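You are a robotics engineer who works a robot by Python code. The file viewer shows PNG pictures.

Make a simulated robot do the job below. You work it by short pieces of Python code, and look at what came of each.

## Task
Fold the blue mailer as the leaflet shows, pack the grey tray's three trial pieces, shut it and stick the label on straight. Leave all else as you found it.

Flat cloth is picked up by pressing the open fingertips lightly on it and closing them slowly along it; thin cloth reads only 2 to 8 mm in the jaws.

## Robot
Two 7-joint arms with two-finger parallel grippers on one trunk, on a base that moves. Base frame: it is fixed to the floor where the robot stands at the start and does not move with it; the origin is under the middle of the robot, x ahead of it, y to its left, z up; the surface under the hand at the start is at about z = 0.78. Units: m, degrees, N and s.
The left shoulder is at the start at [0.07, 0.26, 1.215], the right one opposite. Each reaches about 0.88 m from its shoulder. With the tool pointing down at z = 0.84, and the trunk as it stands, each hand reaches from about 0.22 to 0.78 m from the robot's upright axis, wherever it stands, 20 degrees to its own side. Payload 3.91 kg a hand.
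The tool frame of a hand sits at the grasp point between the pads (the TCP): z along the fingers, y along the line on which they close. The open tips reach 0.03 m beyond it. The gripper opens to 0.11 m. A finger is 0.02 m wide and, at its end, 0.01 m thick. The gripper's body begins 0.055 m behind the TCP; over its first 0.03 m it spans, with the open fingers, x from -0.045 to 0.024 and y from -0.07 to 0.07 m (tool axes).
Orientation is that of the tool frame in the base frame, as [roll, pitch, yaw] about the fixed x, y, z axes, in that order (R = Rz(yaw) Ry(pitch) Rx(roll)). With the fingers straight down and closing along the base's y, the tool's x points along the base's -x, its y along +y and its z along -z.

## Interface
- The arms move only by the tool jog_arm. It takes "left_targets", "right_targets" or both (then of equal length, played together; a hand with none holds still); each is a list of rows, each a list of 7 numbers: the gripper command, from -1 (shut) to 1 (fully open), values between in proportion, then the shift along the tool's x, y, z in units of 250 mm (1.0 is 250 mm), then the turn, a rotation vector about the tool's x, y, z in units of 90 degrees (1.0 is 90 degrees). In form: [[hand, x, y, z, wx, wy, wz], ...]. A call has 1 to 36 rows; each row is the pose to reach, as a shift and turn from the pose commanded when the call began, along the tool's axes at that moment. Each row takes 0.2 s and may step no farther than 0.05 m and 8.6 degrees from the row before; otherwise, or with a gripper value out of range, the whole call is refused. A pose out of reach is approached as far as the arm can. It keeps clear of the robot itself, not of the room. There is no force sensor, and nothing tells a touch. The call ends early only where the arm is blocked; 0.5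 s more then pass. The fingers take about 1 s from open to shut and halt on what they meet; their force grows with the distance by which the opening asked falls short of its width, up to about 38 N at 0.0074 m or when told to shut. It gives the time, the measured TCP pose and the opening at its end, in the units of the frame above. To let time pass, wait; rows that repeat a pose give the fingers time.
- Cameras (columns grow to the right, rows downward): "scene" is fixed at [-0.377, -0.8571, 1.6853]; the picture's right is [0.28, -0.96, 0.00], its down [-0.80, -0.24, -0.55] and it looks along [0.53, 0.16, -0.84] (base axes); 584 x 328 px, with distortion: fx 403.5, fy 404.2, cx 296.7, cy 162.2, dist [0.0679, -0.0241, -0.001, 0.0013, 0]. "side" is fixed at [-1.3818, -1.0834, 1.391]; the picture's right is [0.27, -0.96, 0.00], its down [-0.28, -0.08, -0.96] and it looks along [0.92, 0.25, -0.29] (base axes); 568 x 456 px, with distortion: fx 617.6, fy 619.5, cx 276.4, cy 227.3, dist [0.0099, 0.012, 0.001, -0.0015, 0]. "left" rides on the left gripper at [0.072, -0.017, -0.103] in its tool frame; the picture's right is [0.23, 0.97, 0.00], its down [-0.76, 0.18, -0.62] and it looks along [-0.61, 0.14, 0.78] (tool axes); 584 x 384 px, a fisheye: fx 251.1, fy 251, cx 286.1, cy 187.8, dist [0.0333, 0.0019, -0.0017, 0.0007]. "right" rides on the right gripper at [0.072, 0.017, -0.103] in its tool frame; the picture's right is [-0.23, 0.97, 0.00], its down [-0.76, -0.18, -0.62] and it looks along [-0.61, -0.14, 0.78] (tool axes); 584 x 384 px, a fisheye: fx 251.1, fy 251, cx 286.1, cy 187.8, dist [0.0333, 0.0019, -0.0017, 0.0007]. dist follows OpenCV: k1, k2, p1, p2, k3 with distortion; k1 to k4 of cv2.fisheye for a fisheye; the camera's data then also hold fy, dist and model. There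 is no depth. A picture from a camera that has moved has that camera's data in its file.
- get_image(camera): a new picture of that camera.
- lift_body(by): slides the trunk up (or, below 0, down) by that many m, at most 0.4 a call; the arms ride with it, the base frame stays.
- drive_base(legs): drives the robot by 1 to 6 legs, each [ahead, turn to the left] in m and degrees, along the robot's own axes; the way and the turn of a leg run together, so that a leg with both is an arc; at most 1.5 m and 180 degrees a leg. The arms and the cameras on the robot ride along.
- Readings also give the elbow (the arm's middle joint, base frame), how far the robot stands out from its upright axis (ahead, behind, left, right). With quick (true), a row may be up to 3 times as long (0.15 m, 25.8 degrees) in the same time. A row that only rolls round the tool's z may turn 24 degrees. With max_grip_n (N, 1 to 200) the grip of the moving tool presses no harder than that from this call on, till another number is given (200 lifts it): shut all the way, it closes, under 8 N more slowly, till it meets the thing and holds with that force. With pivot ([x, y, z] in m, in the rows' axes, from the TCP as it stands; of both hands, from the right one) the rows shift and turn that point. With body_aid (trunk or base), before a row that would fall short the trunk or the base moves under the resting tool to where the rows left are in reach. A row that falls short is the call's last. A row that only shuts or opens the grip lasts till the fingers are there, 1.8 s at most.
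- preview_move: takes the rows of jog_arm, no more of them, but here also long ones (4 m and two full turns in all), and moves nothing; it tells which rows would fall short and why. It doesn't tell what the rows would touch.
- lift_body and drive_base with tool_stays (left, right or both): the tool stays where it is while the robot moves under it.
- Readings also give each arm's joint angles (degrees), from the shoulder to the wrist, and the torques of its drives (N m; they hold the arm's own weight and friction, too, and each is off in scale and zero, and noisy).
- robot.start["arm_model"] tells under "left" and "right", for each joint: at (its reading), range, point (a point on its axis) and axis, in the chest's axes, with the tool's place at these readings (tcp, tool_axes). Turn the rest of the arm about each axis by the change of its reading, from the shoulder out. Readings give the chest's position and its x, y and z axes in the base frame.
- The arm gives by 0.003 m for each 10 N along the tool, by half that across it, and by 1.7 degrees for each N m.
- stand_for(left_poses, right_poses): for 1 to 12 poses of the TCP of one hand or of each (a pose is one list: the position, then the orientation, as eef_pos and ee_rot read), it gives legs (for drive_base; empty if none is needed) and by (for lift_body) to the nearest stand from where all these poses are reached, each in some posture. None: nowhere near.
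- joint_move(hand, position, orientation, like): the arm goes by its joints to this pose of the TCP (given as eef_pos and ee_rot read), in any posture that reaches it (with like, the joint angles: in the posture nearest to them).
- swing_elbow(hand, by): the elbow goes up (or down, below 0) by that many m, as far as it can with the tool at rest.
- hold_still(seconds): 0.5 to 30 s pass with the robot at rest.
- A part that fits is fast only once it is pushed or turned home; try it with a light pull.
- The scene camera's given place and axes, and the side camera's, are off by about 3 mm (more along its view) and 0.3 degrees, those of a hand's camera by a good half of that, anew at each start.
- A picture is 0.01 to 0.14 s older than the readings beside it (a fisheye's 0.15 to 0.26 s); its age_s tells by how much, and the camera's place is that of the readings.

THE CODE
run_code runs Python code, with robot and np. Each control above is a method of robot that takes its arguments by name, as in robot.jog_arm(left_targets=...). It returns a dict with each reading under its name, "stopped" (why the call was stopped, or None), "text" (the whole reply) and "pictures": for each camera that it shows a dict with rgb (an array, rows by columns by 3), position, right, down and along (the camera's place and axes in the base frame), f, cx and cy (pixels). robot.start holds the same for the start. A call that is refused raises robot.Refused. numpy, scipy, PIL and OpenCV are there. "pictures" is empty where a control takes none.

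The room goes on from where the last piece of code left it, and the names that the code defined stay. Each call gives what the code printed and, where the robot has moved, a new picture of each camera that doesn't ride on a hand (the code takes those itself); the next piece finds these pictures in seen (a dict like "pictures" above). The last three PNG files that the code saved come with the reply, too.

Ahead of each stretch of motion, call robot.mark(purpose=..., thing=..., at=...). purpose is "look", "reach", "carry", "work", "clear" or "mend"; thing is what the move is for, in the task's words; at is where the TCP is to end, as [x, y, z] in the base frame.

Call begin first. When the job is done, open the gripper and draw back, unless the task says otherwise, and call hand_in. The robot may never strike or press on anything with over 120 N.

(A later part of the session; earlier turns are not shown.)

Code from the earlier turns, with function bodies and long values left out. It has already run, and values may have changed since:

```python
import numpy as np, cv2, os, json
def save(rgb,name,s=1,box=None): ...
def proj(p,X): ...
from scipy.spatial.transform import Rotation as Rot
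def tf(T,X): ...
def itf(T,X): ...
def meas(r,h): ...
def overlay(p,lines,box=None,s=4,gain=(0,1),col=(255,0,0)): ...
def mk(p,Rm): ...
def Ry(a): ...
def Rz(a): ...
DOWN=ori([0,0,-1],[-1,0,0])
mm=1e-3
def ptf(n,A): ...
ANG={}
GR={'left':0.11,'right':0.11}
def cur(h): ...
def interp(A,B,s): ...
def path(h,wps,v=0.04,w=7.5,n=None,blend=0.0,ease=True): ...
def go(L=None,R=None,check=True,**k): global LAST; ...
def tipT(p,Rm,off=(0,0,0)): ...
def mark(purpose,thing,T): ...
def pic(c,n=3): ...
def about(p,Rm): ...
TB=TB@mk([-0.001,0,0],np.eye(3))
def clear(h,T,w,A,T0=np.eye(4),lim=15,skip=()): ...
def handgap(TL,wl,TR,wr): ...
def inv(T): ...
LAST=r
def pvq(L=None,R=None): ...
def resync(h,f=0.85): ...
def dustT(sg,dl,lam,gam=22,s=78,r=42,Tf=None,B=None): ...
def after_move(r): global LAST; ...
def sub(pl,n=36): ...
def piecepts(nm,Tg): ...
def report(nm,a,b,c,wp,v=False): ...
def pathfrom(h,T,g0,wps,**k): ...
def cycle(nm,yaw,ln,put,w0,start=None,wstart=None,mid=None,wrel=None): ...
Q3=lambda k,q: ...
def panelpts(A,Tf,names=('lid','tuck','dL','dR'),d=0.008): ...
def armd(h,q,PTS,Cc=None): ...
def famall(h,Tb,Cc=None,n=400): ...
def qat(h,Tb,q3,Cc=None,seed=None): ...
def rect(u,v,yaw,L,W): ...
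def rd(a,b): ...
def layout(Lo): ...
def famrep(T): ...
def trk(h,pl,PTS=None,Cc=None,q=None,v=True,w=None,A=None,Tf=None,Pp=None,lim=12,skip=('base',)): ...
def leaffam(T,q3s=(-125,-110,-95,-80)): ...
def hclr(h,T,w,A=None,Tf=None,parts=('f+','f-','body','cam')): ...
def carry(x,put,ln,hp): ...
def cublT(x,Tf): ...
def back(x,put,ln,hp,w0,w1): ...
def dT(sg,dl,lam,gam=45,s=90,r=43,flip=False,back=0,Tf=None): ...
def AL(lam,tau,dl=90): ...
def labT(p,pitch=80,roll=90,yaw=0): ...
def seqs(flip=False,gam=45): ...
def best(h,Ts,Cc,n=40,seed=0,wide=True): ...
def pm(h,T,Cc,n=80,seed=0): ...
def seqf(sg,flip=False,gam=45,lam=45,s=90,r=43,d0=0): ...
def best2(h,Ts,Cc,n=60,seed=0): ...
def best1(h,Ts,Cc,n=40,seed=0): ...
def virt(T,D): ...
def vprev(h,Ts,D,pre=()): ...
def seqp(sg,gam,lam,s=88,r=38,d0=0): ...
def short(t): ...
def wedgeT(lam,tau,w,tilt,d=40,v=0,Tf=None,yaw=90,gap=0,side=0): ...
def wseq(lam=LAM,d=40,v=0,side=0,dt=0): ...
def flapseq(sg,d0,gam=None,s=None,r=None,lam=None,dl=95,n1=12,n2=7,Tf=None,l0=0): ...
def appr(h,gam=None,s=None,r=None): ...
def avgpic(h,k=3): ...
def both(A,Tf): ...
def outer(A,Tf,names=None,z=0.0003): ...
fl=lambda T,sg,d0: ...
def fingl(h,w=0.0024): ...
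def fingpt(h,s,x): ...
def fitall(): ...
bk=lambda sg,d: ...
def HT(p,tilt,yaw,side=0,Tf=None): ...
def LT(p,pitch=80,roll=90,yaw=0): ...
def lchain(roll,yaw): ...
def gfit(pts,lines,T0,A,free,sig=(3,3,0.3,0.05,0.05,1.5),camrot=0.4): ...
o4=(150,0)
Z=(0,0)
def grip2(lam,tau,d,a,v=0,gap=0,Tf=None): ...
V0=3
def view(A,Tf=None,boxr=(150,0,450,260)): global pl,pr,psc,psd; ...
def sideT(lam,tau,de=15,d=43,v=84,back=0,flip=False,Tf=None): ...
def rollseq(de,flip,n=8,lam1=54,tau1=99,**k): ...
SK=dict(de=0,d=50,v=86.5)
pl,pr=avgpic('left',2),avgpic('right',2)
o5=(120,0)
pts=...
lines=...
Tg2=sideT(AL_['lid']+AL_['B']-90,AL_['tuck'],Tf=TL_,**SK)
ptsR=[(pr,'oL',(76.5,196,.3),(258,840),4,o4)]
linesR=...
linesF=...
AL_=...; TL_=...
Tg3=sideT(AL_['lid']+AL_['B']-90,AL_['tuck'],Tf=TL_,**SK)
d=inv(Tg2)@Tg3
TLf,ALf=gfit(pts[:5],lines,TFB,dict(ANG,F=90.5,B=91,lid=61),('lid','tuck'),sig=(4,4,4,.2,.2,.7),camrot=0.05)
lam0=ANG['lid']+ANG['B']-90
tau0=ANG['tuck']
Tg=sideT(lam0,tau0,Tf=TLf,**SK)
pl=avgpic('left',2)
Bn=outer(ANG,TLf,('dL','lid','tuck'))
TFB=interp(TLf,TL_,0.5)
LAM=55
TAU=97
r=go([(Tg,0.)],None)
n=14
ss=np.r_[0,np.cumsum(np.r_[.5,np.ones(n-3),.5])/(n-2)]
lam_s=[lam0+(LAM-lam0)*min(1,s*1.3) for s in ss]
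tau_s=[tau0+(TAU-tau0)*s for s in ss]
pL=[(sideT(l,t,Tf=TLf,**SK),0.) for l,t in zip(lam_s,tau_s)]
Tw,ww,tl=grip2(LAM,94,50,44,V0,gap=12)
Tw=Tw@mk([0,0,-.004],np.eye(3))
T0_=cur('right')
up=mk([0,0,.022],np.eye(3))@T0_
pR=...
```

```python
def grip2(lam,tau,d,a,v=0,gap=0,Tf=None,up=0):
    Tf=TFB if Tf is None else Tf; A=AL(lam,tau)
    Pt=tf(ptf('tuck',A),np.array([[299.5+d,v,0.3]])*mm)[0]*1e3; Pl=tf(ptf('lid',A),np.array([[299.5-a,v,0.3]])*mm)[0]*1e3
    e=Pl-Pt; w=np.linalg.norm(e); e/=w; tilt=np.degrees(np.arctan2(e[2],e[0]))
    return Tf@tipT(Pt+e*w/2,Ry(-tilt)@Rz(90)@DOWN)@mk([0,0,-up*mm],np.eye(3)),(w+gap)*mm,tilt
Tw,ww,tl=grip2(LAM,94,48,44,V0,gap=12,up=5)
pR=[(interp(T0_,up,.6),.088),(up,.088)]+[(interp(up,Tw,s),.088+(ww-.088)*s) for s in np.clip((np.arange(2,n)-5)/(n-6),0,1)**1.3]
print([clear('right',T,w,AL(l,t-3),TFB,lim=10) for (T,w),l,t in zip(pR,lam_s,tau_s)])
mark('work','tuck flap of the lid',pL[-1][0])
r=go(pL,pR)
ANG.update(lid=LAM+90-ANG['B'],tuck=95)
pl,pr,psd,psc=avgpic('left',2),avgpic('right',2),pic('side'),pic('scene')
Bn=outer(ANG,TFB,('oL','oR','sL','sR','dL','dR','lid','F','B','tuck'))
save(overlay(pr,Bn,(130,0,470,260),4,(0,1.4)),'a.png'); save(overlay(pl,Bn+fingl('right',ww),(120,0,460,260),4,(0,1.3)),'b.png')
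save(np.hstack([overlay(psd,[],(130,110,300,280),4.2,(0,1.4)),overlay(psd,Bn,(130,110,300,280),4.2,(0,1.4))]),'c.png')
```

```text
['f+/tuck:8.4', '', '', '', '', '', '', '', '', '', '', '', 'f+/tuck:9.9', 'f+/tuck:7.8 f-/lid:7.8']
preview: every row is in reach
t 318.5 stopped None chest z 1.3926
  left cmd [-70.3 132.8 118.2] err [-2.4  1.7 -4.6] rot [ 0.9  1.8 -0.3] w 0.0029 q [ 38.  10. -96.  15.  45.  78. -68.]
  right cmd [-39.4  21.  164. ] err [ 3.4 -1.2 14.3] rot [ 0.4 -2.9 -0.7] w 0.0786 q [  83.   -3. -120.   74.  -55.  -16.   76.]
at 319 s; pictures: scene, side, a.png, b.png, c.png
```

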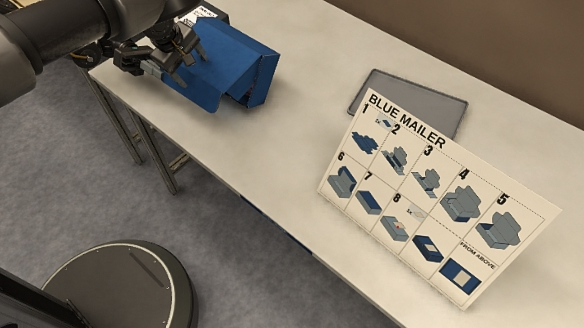

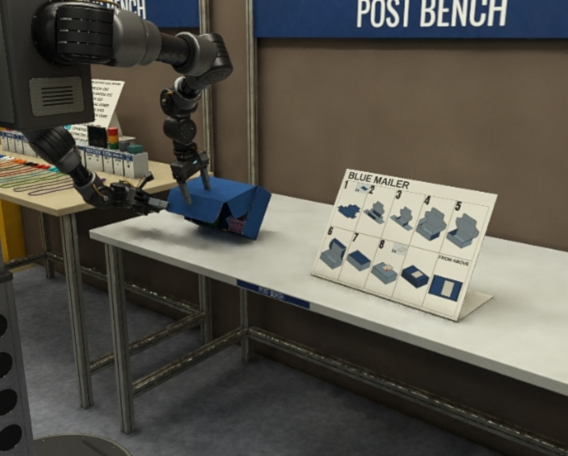

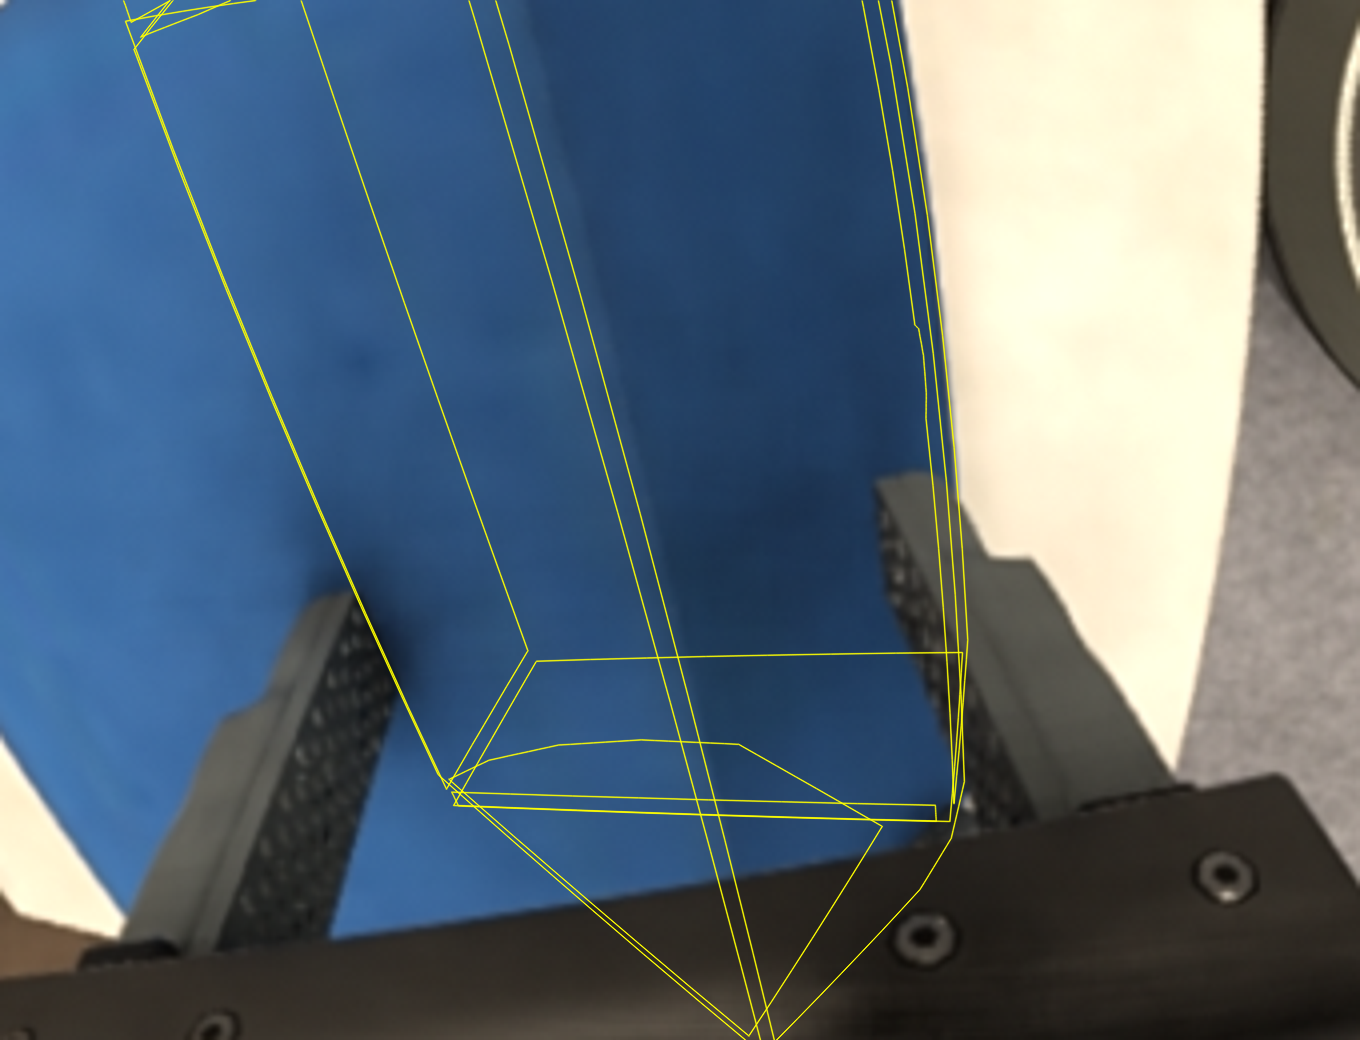

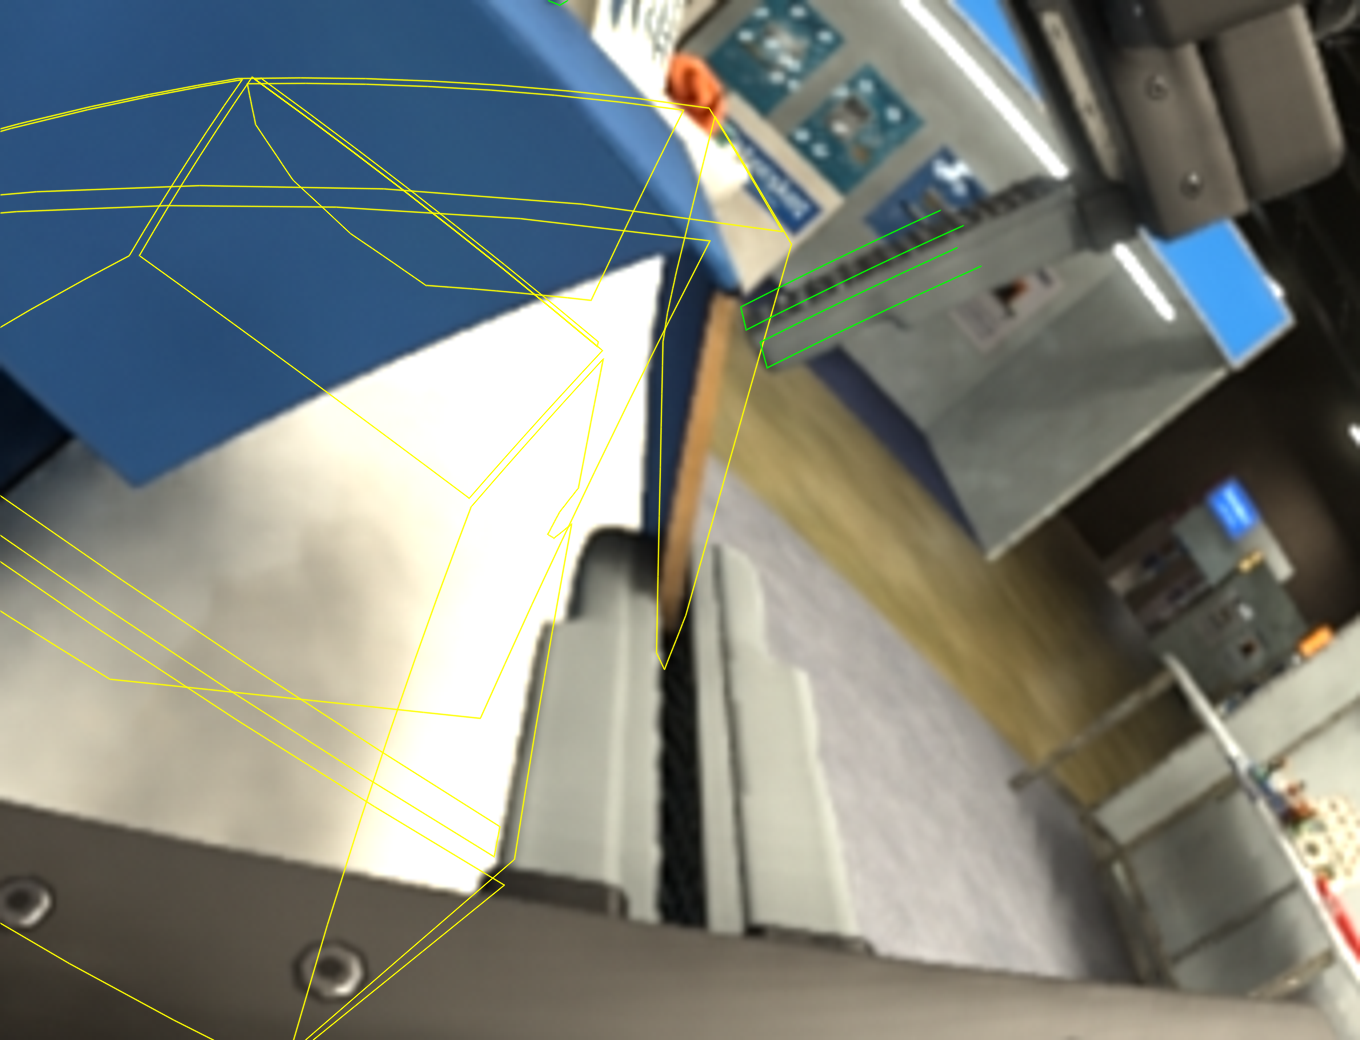

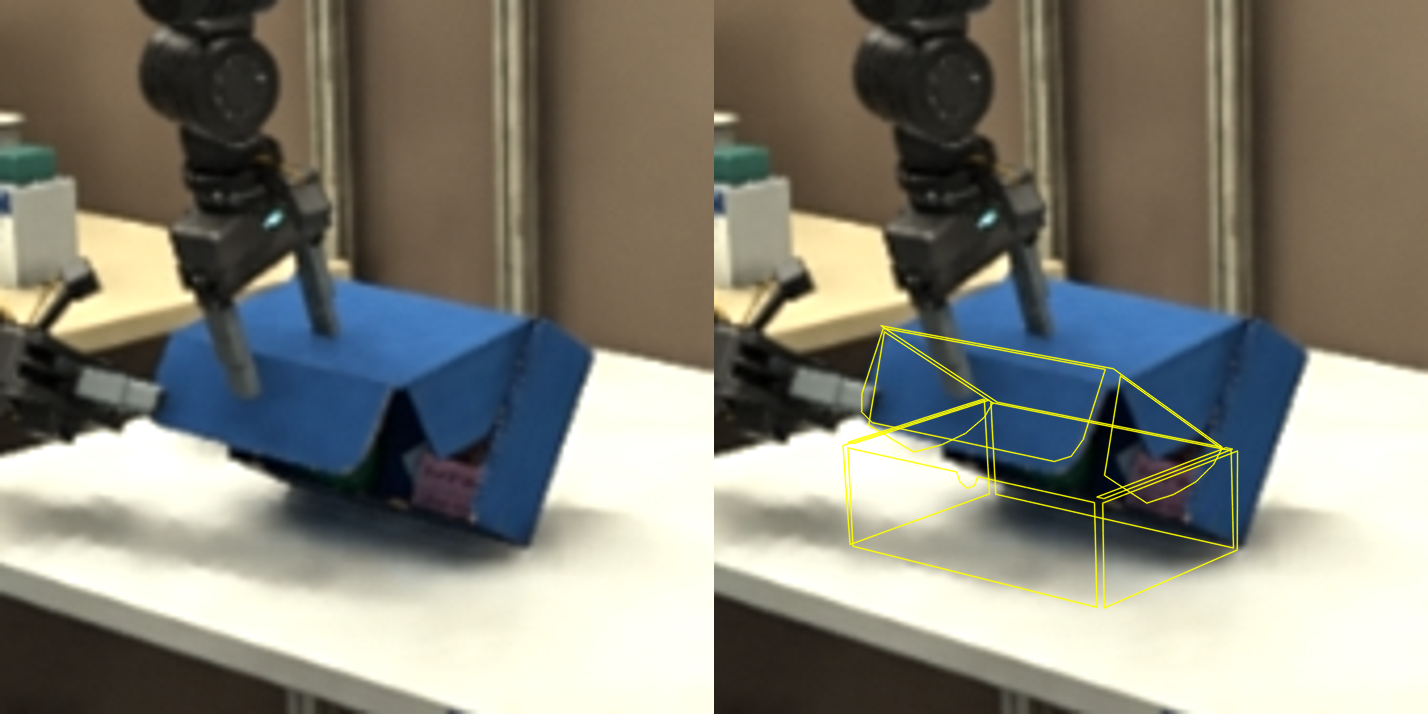

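```python
print(LAST['left_joint torques'],LAST['right_joint torques'])
save(overlay(psc,[],(120,0,300,130),7.5,(0,1.3)),'a.png')
save(overlay(psd,[],(150,160,290,260),9.5,(0,1.4)),'b.png')
save(np.vstack([overlay(pl,[],(0,0,584,260),2.3,(0,1.3)),overlay(pr,[],(0,0,584,260),2.3,(0,1.3))]),'c.png')
```

```text
[30.83, -2.44, 6.98, 3.51, 4.72, 0.14, -0.78] [5.59, -2.58, 2.82, 2.08, 0.49, 2.71, -0.33]
at 319 s; pictures: a.png, b.png, c.png
```

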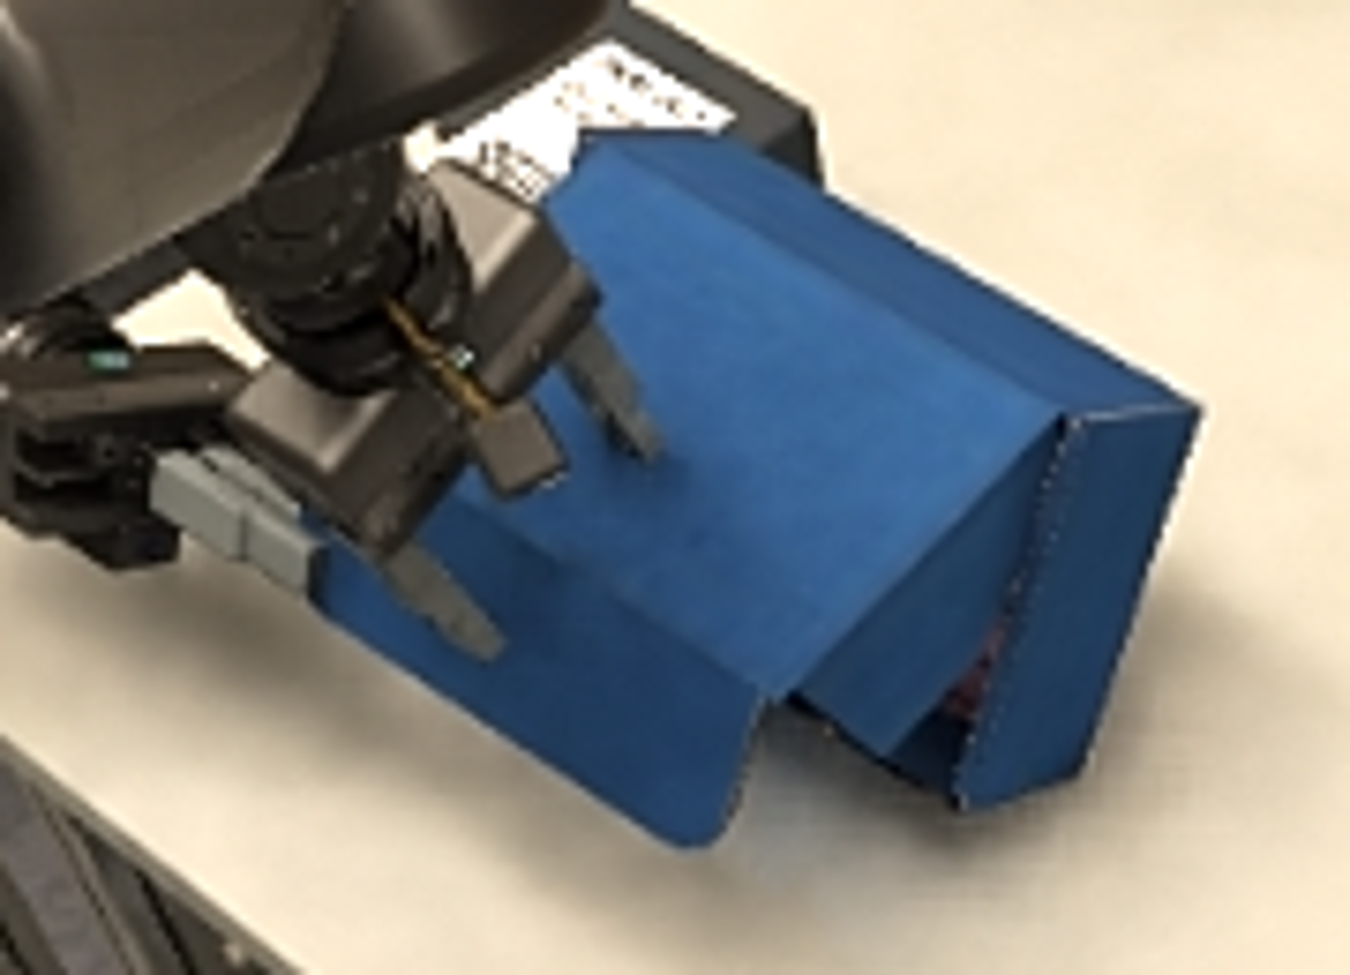

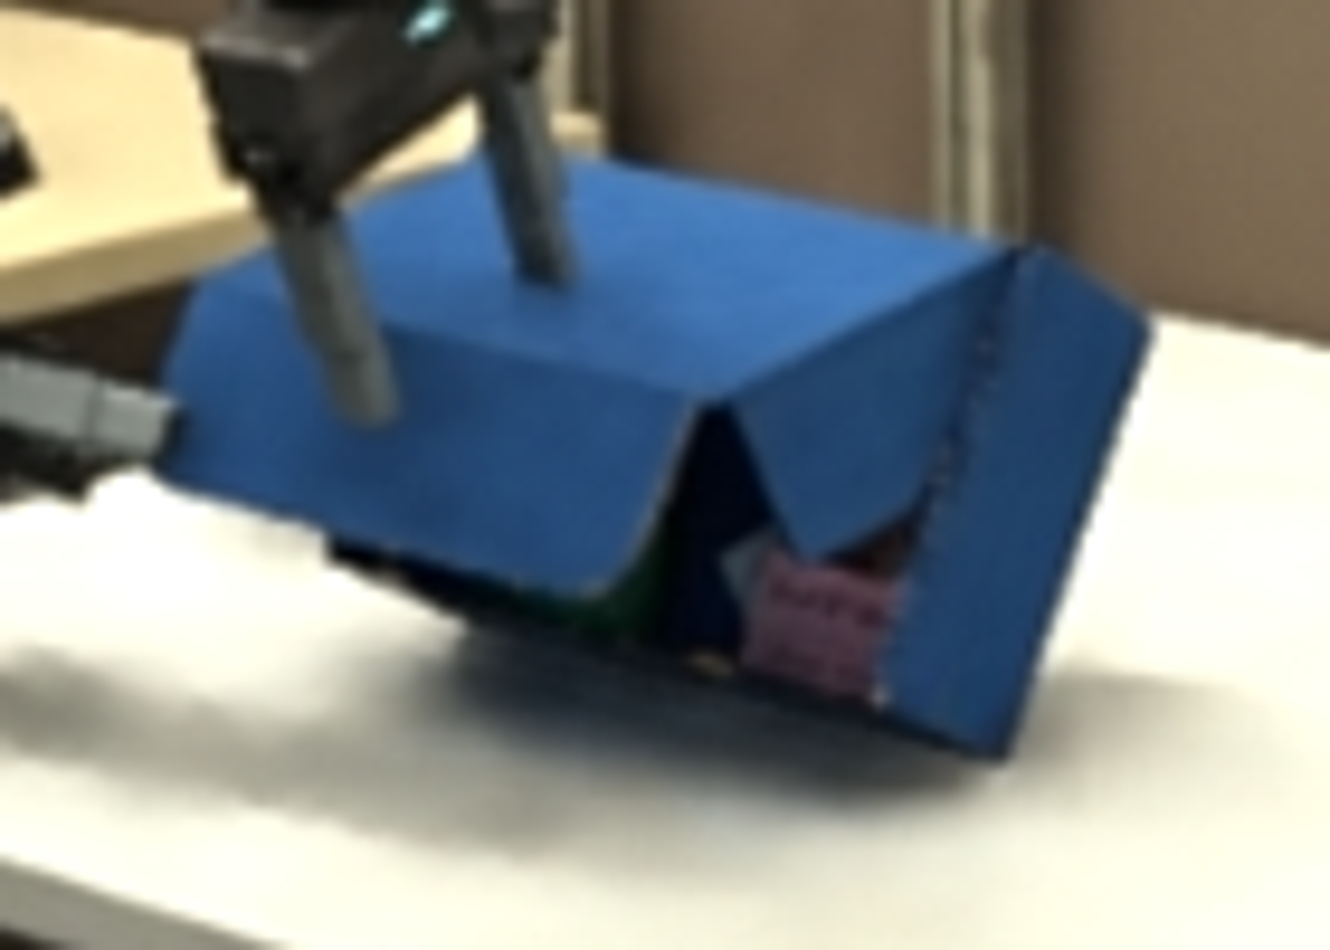

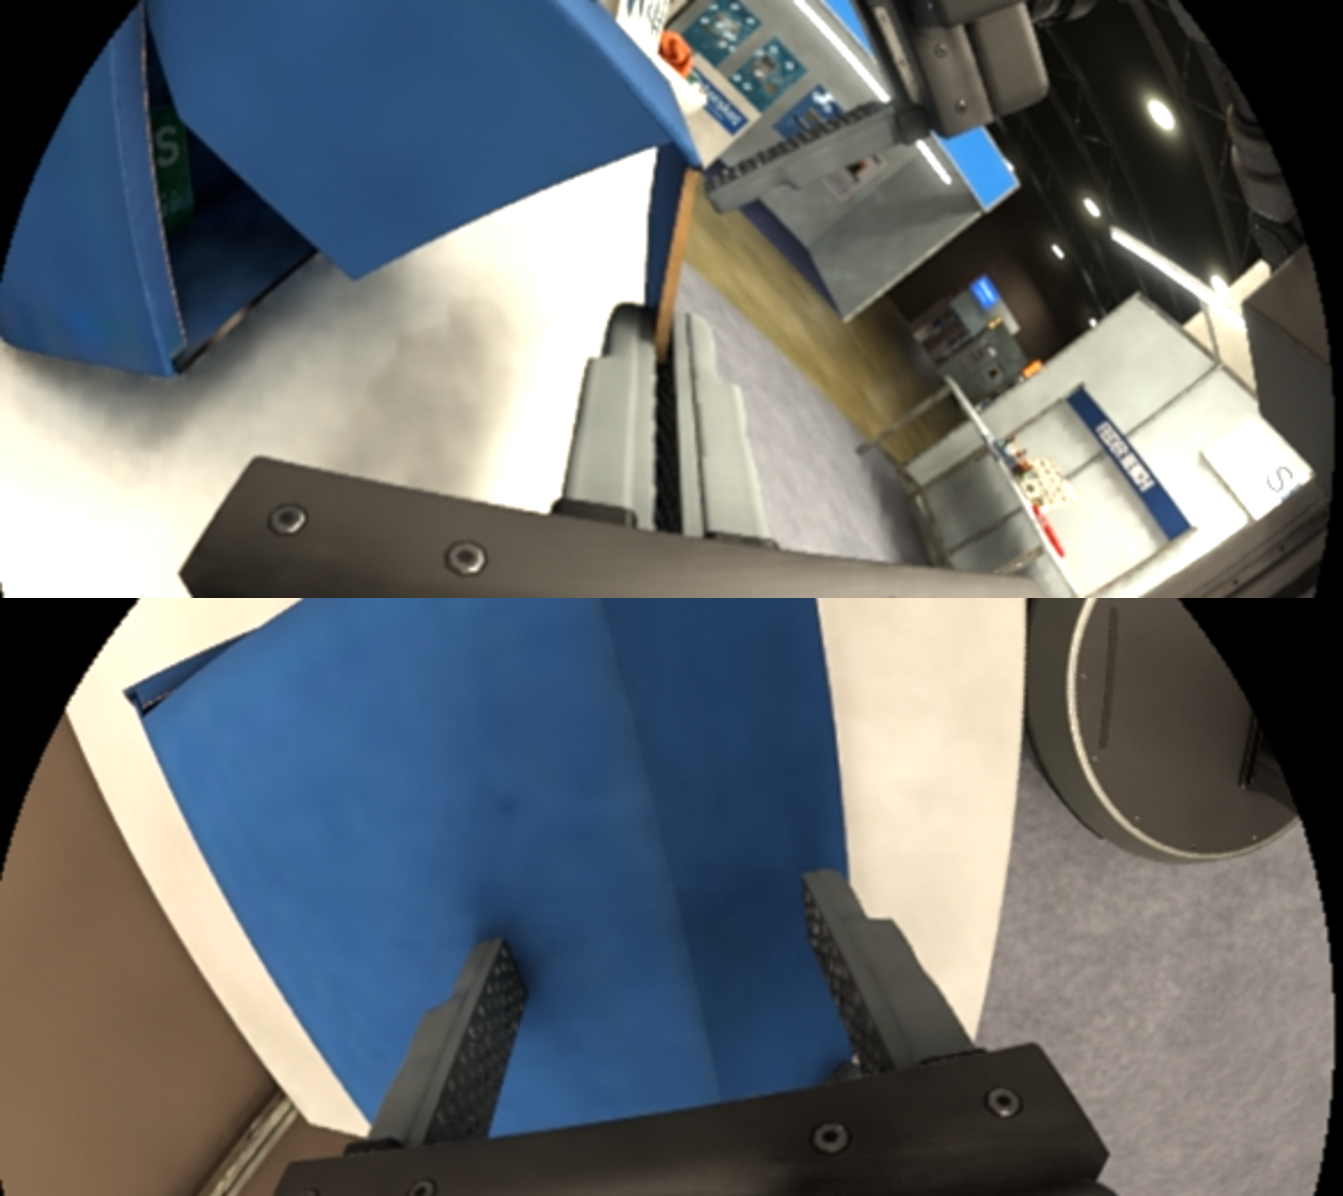

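```python
oc=(120,0); od=(150,160); oR_=(0,-598/2.3)
ptsT=[(psc,'oR',(76.5,-120,.3),(1203,407),7.5,oc),(psc,'oR',(76.5,-196,.3),(1078,420),7.5,oc),(psc,'oR',(-76.5,-196,.3),(965,808),7.5,oc),(psc,'oR',(-76.5,-120,.3),(1082,772),7.5,oc),(psc,'lid',(299.5,-109.5,.3),(775,697),7.5,oc),(psc,'dR',(271,-175.3,.3),(885,760),7.5,oc),(psc,'tuck',(366,-93,.3),(700,848),7.5,oc),(psc,'oL',(76.5,196,.3),(580,132),7.5,oc),(psc,'oL',(76.5,120,.3),(728,132),7.5,oc),(psc,'lid',(151.5,-109.5,.3),(1058,415),7.5,oc),
(psd,'oR',(76.5,-120,.3),(1155,322),9.5,od),(psd,'oR',(76.5,-196,.3),(1045,248),9.5,od),(psd,'oR',(-76.5,-120,.3),(1008,760),9.5,od),(psd,'oR',(-76.5,-196,.3),(885,703),9.5,od),(psd,'lid',(299.5,-109.5,.3),(715,400),9.5,od),(psd,'dR',(271,-175.3,.3),(812,560),9.5,od),(psd,'lid',(299.5,109.5,.3),(198,288),9.5,od),(psd,'oL',(-76.5,196,.3),(328,560),9.5,od),(psd,'tuck',(366,-93,.3),(595,598),9.5,od),
(pl,'dL',(271,175.3,.3),(355,279),2.3,Z),(pl,'dL',(216,175.3,.3),(185,122),2.3,Z),(pl,'oL',(-76.5,196,.3),(172,377),2.3,Z),(pl,'lid',(299.5,109.5,.3),(700,167),2.3,Z),(pl,'tuck',(363,99,1.4),(662,358),2.3,Z),
(pr,'oR',(76.5,-196,.3),(123,692),2.3,oR_),(pr,'lid',(151.5,-109.5,.3),(143,716),2.3,oR_)]
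linesT=[(pr,'tuck',(369,-86,.3),(369,86,.3),q,2.3,oR_) for q in [(818,610),(838,750),(848,860)]]+[(pr,'tuck',(299.5,-104,.3),(299.5,104,.3),q,2.3,oR_) for q in [(608,630),(665,860),(715,1090)]]+[(pr,'lid',(151.5,-109,.3),(151.5,109,.3),q,2.3,oR_) for q in [(210,860),(290,1005),(365,1120)]]
T0=mk([.150,.022,0],Rz(4.5))@about([-78,0,0],Ry(-58))
TT,AT=gfit(ptsT,linesT,T0,dict(ANG,lid=33,tuck=55,B=90.5),('lid','tuck','dL','dR'),sig=(30,30,30,10,10,10),camrot=1.5)
print(np.degrees(Rot.from_matrix(TT[:3,:3]).as_euler('xyz')).round(1))
def keypts(A,Tf):
    o={}
    for nm,n,P in [('E right','base',(-78,-121,0.3)),('E left','base',(-78,121,.3)),('H right','lid',(151.5,-109.5,2.2)),('H left','lid',(151.5,109.5,2.2)),('C right','lid',(299.5,-109.5,2.2)),('C left','lid',(299.5,109.5,2.2))]: o[nm]=(tf(Tf@ptf(n,A),np.array([P])*mm)[0]*1e3).round(1)
    return o
print(keypts(AT,TT))
Tl=inv(TB)@meas(LAST,'left'); print('left tip in tuck',itf(TT@ptf('tuck',AT),tf(Tl,np.array([[0,0,.03],[0,0,0]])))*1e3-[299.5,0,0])
Tr_=inv(TB)@meas(LAST,'right'); print('right far tip in lid',itf(TT@ptf('lid',AT),tf(Tr_,np.array([[0,-.0393,.03]])))*1e3-[151.5,0,0])
Bn=outer(AT,TT,('base','oL','oR','sL','sR','dL','dR','lid','F','B','tuck'))
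save(np.hstack([overlay(psc,Bn,(120,0,300,130),4.5,(0,1.3)),overlay(psd,Bn,(150,150,290,260),5.32,(0,1.4))[:585]]),'a.png')
save(np.vstack([overlay(pl,Bn,(0,0,450,230),2.6,(0,1.3)),overlay(pr,Bn,(0,0,450,230),2.6,(0,1.3))]),'c.png')
```

```text
shift [ 15.   13.7 -23.8] yaw -1.2 sd [2.2 1.8 0.4] {'lid': (37.3, 0.6), 'tuck': (45.9, 1.2), 'dL': (89.0, 1.3), 'dR': (87.0, 2.6)} cams [-0.  -0.1 -0.  -0.  -0.1 -0.  -1.1 -1.2  0.   0.3  1.   0. ]
res [-0.3 -0.3  1.   1.   1.2  0.4  0.7 -0.3  0.5  0.2  0.   0.5 -2.1  0.7
 -1.5  0.1 -2.5 -0.3 -0.4 -0.9  0.2  0.1 -0.4  0.2  0.8  0.2  1.   0.1
 -0.  -0.1 -0.4  1.2 -0.4 -0.4 -0.4  0.1 -0.7 -0.6  3.   1.  -0.4 -0.9
  0.6 -0.  -0.5 -4.1 -1.1 20.   3.  -5.  -0.4  1.1  0.5  0.1 -0.  -0.4
 -0.5  0.5 -1.2 -0.3  0.7]
[  2.5 -60.2   2. ]
{'E right': array([110.1, -87. ,  -3.8]), 'E left': array([ 92.7, 154.3,   1.3]), 'H right': array([119.3, -78.5, 168.1]), 'H left': array([103.5, 139.9, 172.8]), 'C right': array([-27. , -88.6, 147.6]), 'C left': array([-42.7, 129.8, 152.3])}
left tip in tuck [[ 48.76576718  85.55234448   1.11022233]
 [ 48.78402287 115.55219817   1.2021188 ]]
right far tip in lid [[101.59581752  -0.64867435  -3.01260182]]
at 319 s; pictures: a.png, c.png
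```

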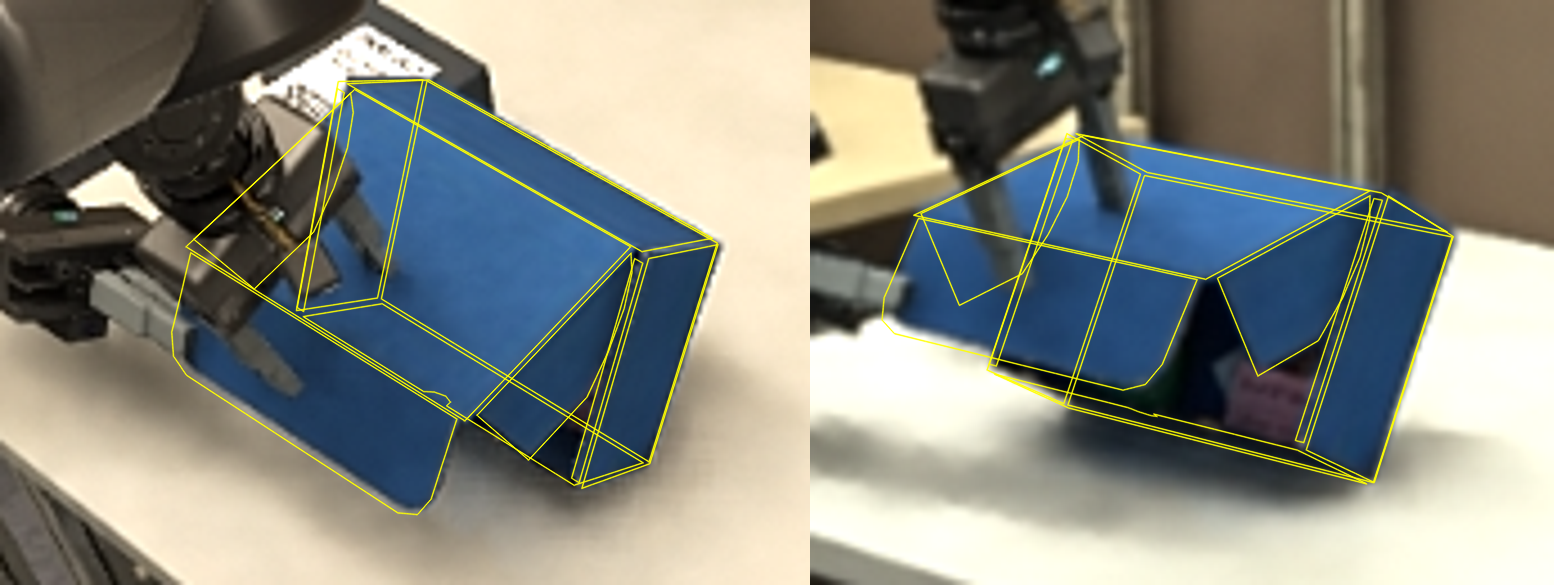

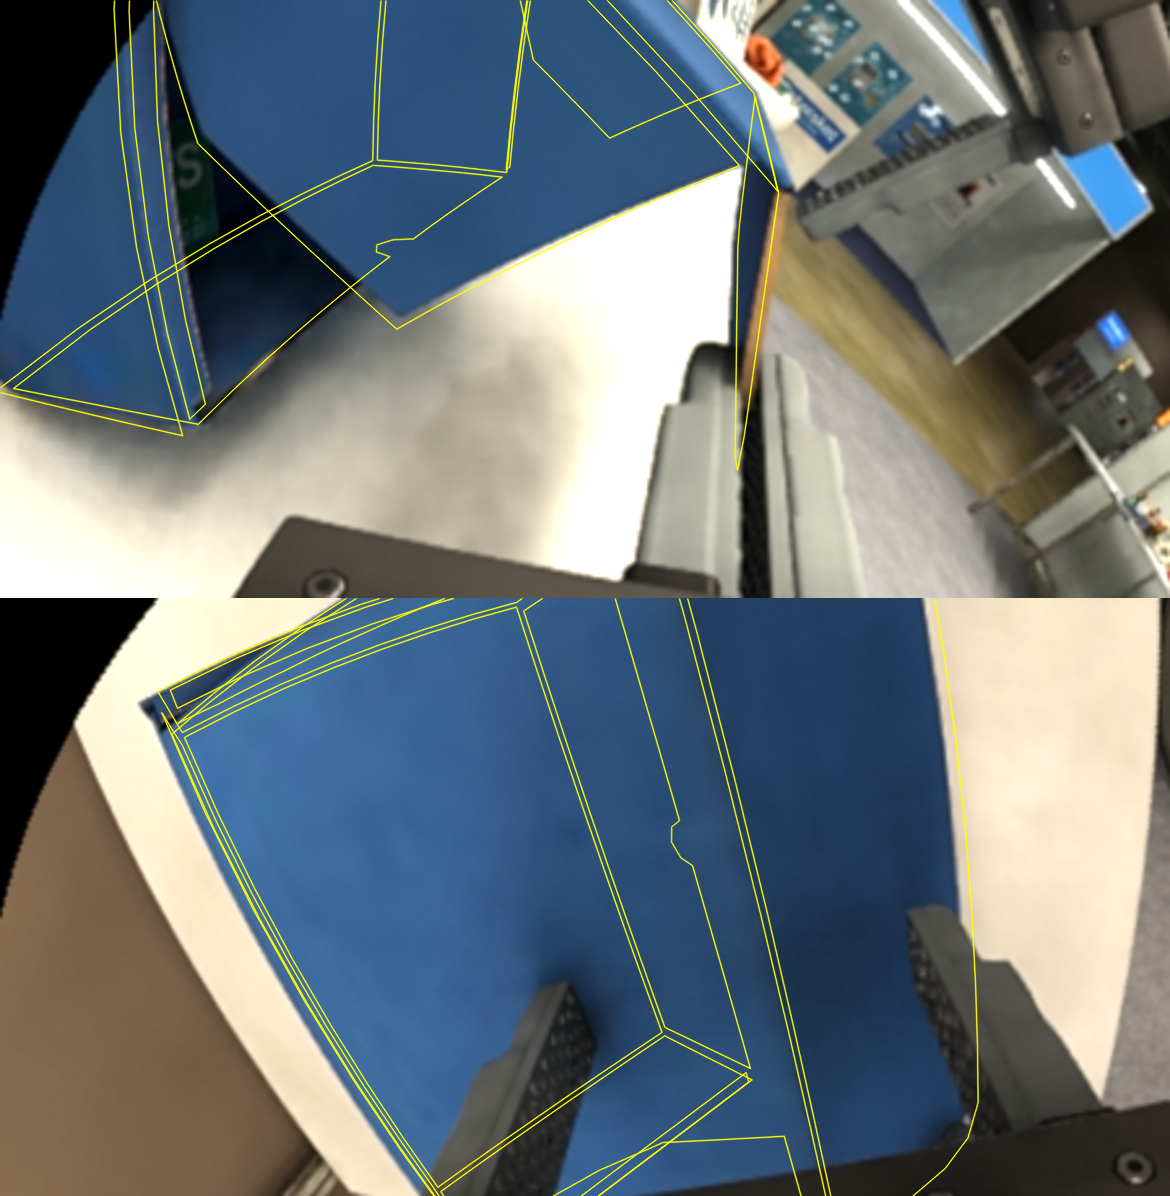

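```python
T0_=cur('right')
pR=[(mk([0.001*k/25*3,0,k*mm],np.eye(3))@T0_,GR['right']) for k in (5,11,17,22,25)]
pL=[(sideT(LAM,TAU-k,Tf=TLf,**SK),0.) for k in (2,6,10,14,16)]
mark('mend','blue mailer (tipped on its edge)',pR[-1][0])
r=go(pL,pR)
print(r['left_joint torques'],r['right_joint torques'])
def viewT(A,Tf):
    global pl,pr,psd,psc
    pl,pr,psd,psc=avgpic('left',2),avgpic('right',2),pic('side'),pic('scene')
    Bn=outer(A,Tf,('base','oL','oR','dL','dR','lid','F','B','tuck'))
    save(overlay(psc,Bn,(60,0,300,170),5.8,(0,1.3)),'a.png'); save(overlay(psd,Bn,(90,140,290,270),7,(0,1.4)),'b.png')
    save(np.vstack([overlay(pl,Bn,(0,0,450,230),2.6,(0,1.3)),overlay(pr,Bn,(0,0,450,230),2.6,(0,1.3))]),'c.png')
viewT(AT,TT)
```

```text
preview: every row is in reach
t 319.9 stopped None chest z 1.3915
  left cmd [-81.4 132.  126.5] err [ 1.5 -0.8  0.6] rot [0.  0.4 0.2] w 0.0019 q [  39.   12. -104.   21.   59.   70.  -42.]
  right cmd [-36.4  21.  189. ] err [-0.5 -0.   0.4] rot [-0.3  0.1  0.1] w 0.0772 q [  85.   -4. -120.   74.  -56.  -11.   75.]
[18.9, 1.75, 3.25, 0.31, 1.89, -0.01, -0.29] [23.28, -0.02, 8.16, -1.7, 0.27, -0.41, -0.18]
at 320 s; pictures: scene, side, a.png, b.png, c.png
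```

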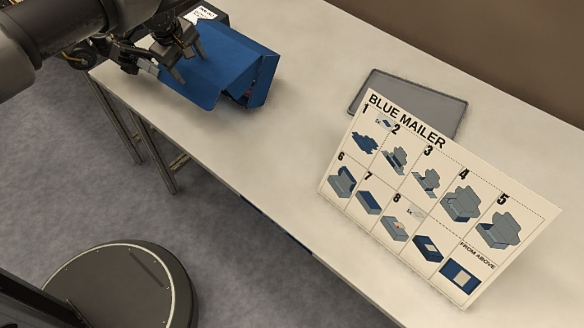

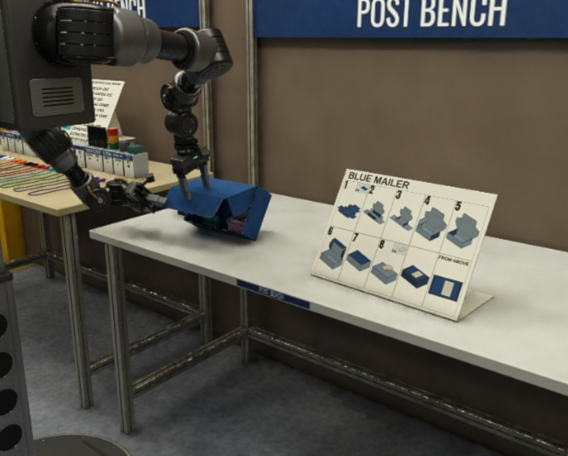

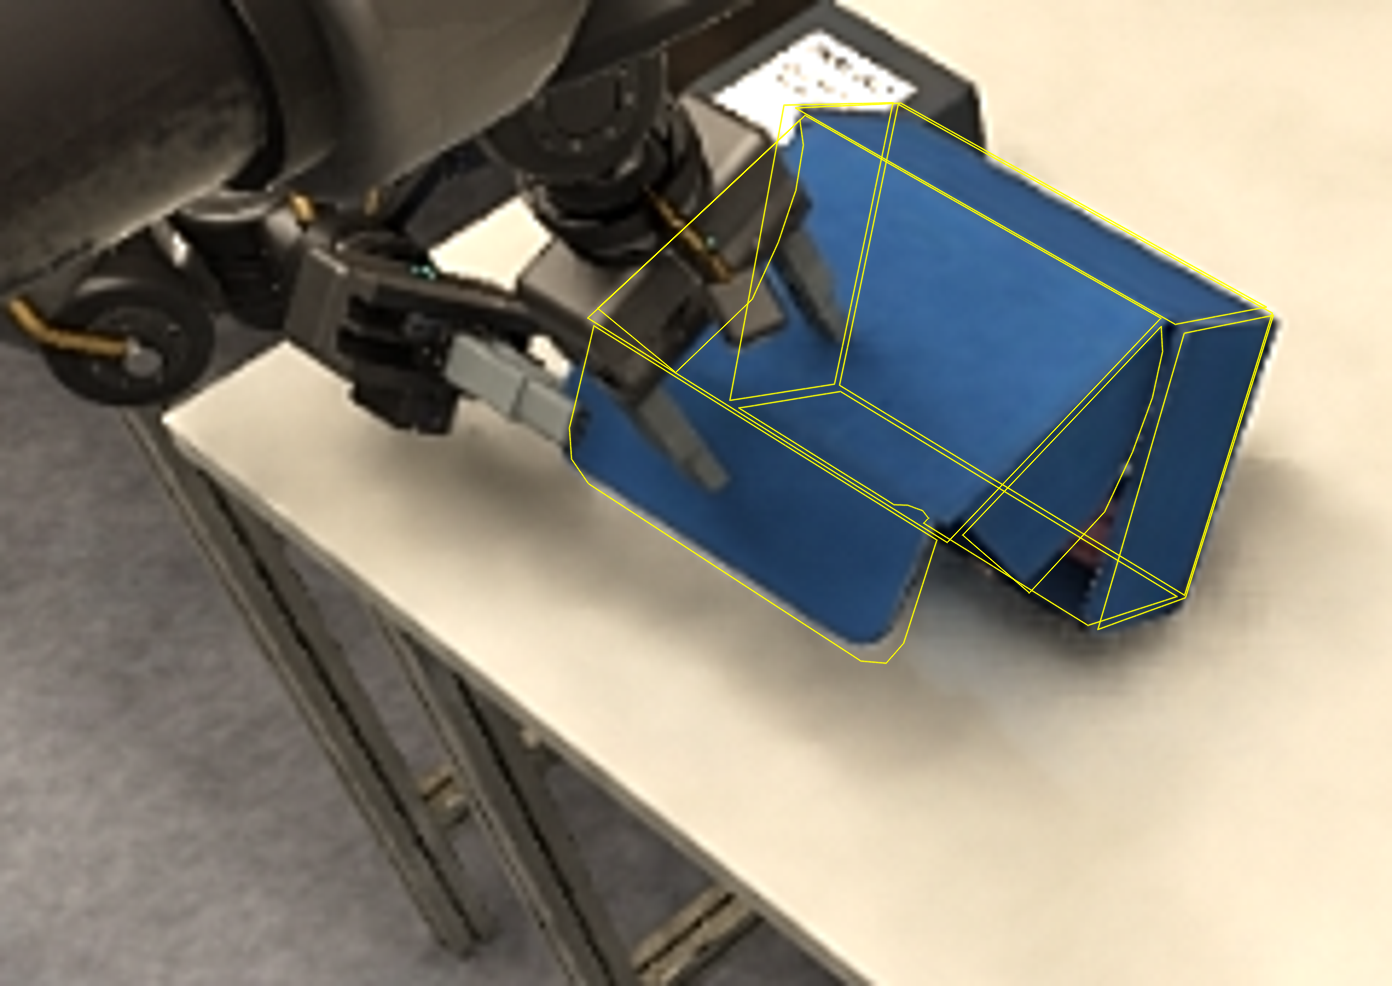

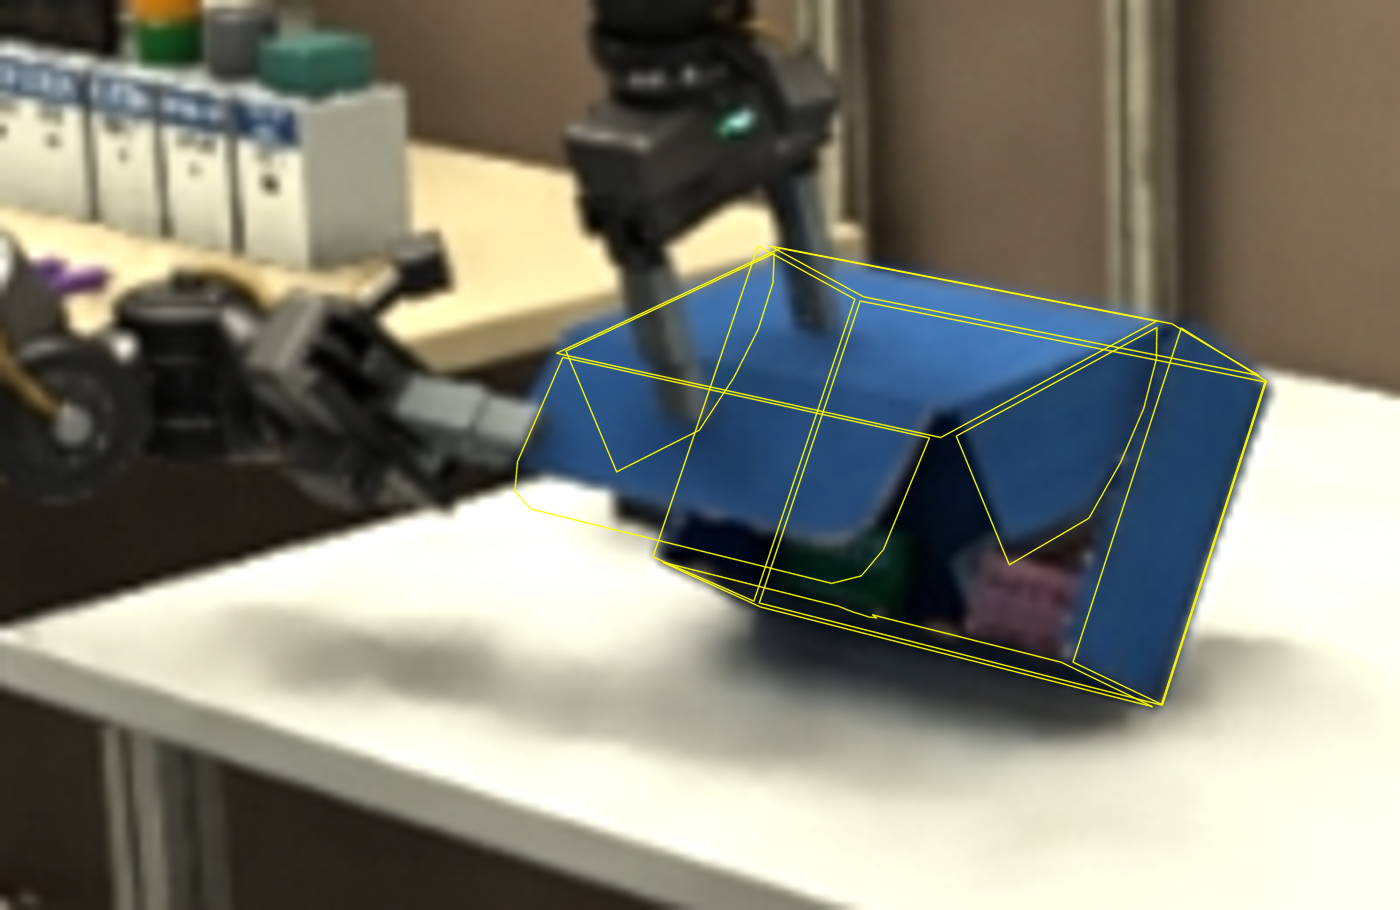

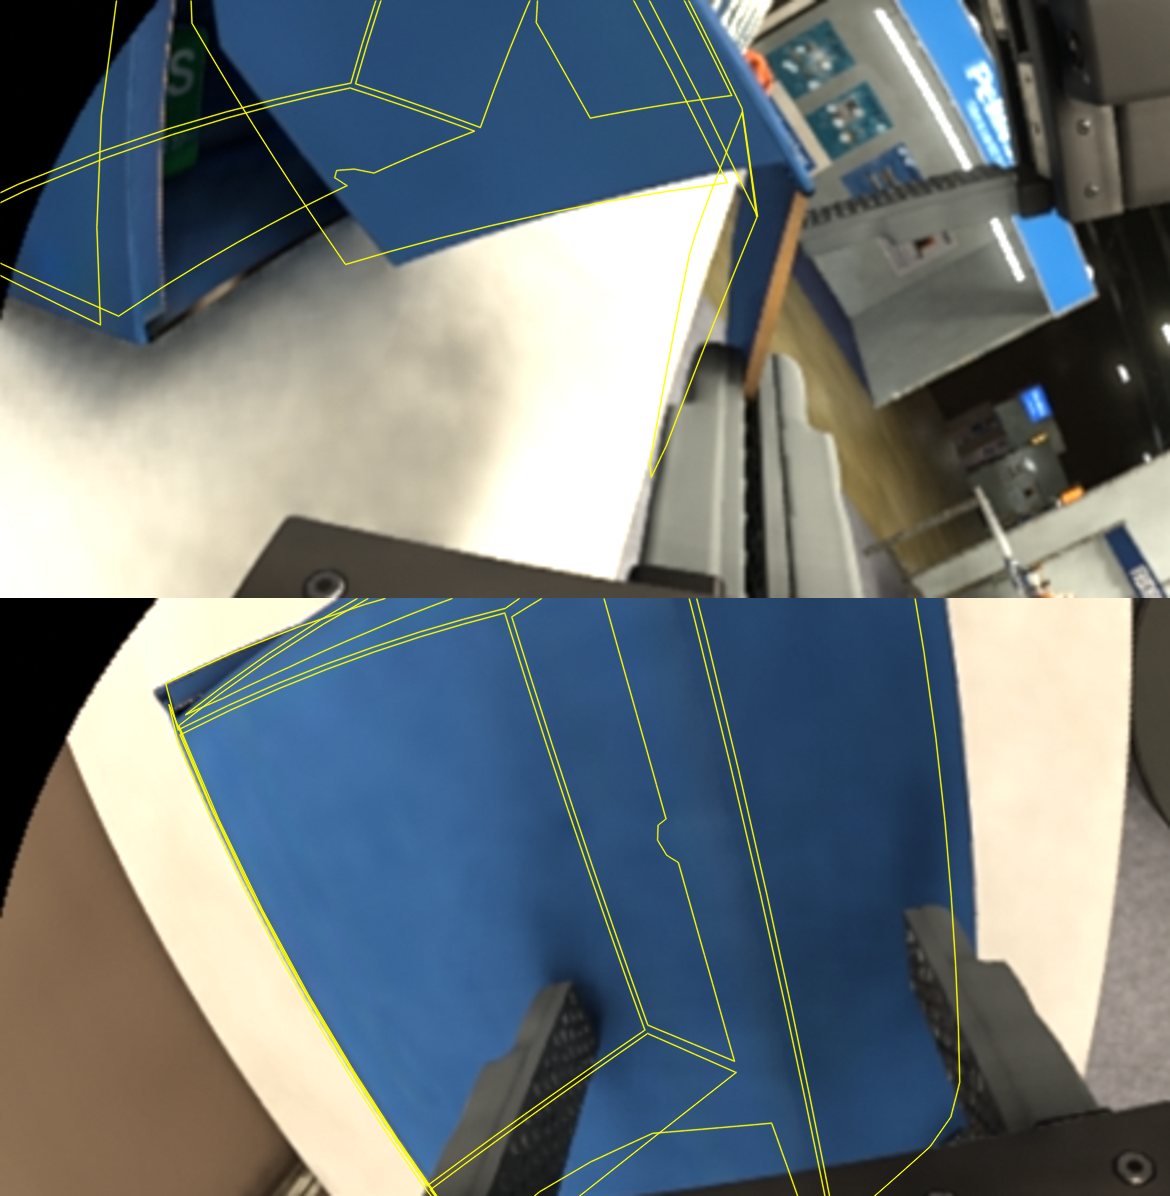

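```python
Tl=pl['tool']
for ov in (5,10,15,20): print(ov,proj(pl,tf(Tl,np.array([[.010,0,.030-ov*mm]])))[0].round(1))
Ln=[(tf(Tl,np.array([[.010,-.004,.030-ov*mm],[.010,.004,.030-ov*mm]])),(255,0,0)) for ov in (0,5,10,15,20)]+[(tf(Tl,np.array([[.05,0,.030-ov*mm],[.010,0,.030-ov*mm]])),(0,255,0)) for ov in (8,18)]
save(np.hstack([overlay(pl,[],(250,55,330,185),8,(0,1.5)),overlay(pl,Ln,(250,55,330,185),8,(0,1.5))]),'a.png')
save(np.hstack([overlay(psc,[],(130,50,185,95),13,(0,1.3)),overlay(psd,[],(140,180,195,225),13,(0,1.4))]),'b.png')
```

```text
5 [288.7 134.6]
10 [288.8 138.8]
15 [288.9 143.1]
20 [289.  147.8]
at 320 s; pictures: a.png, b.png
```

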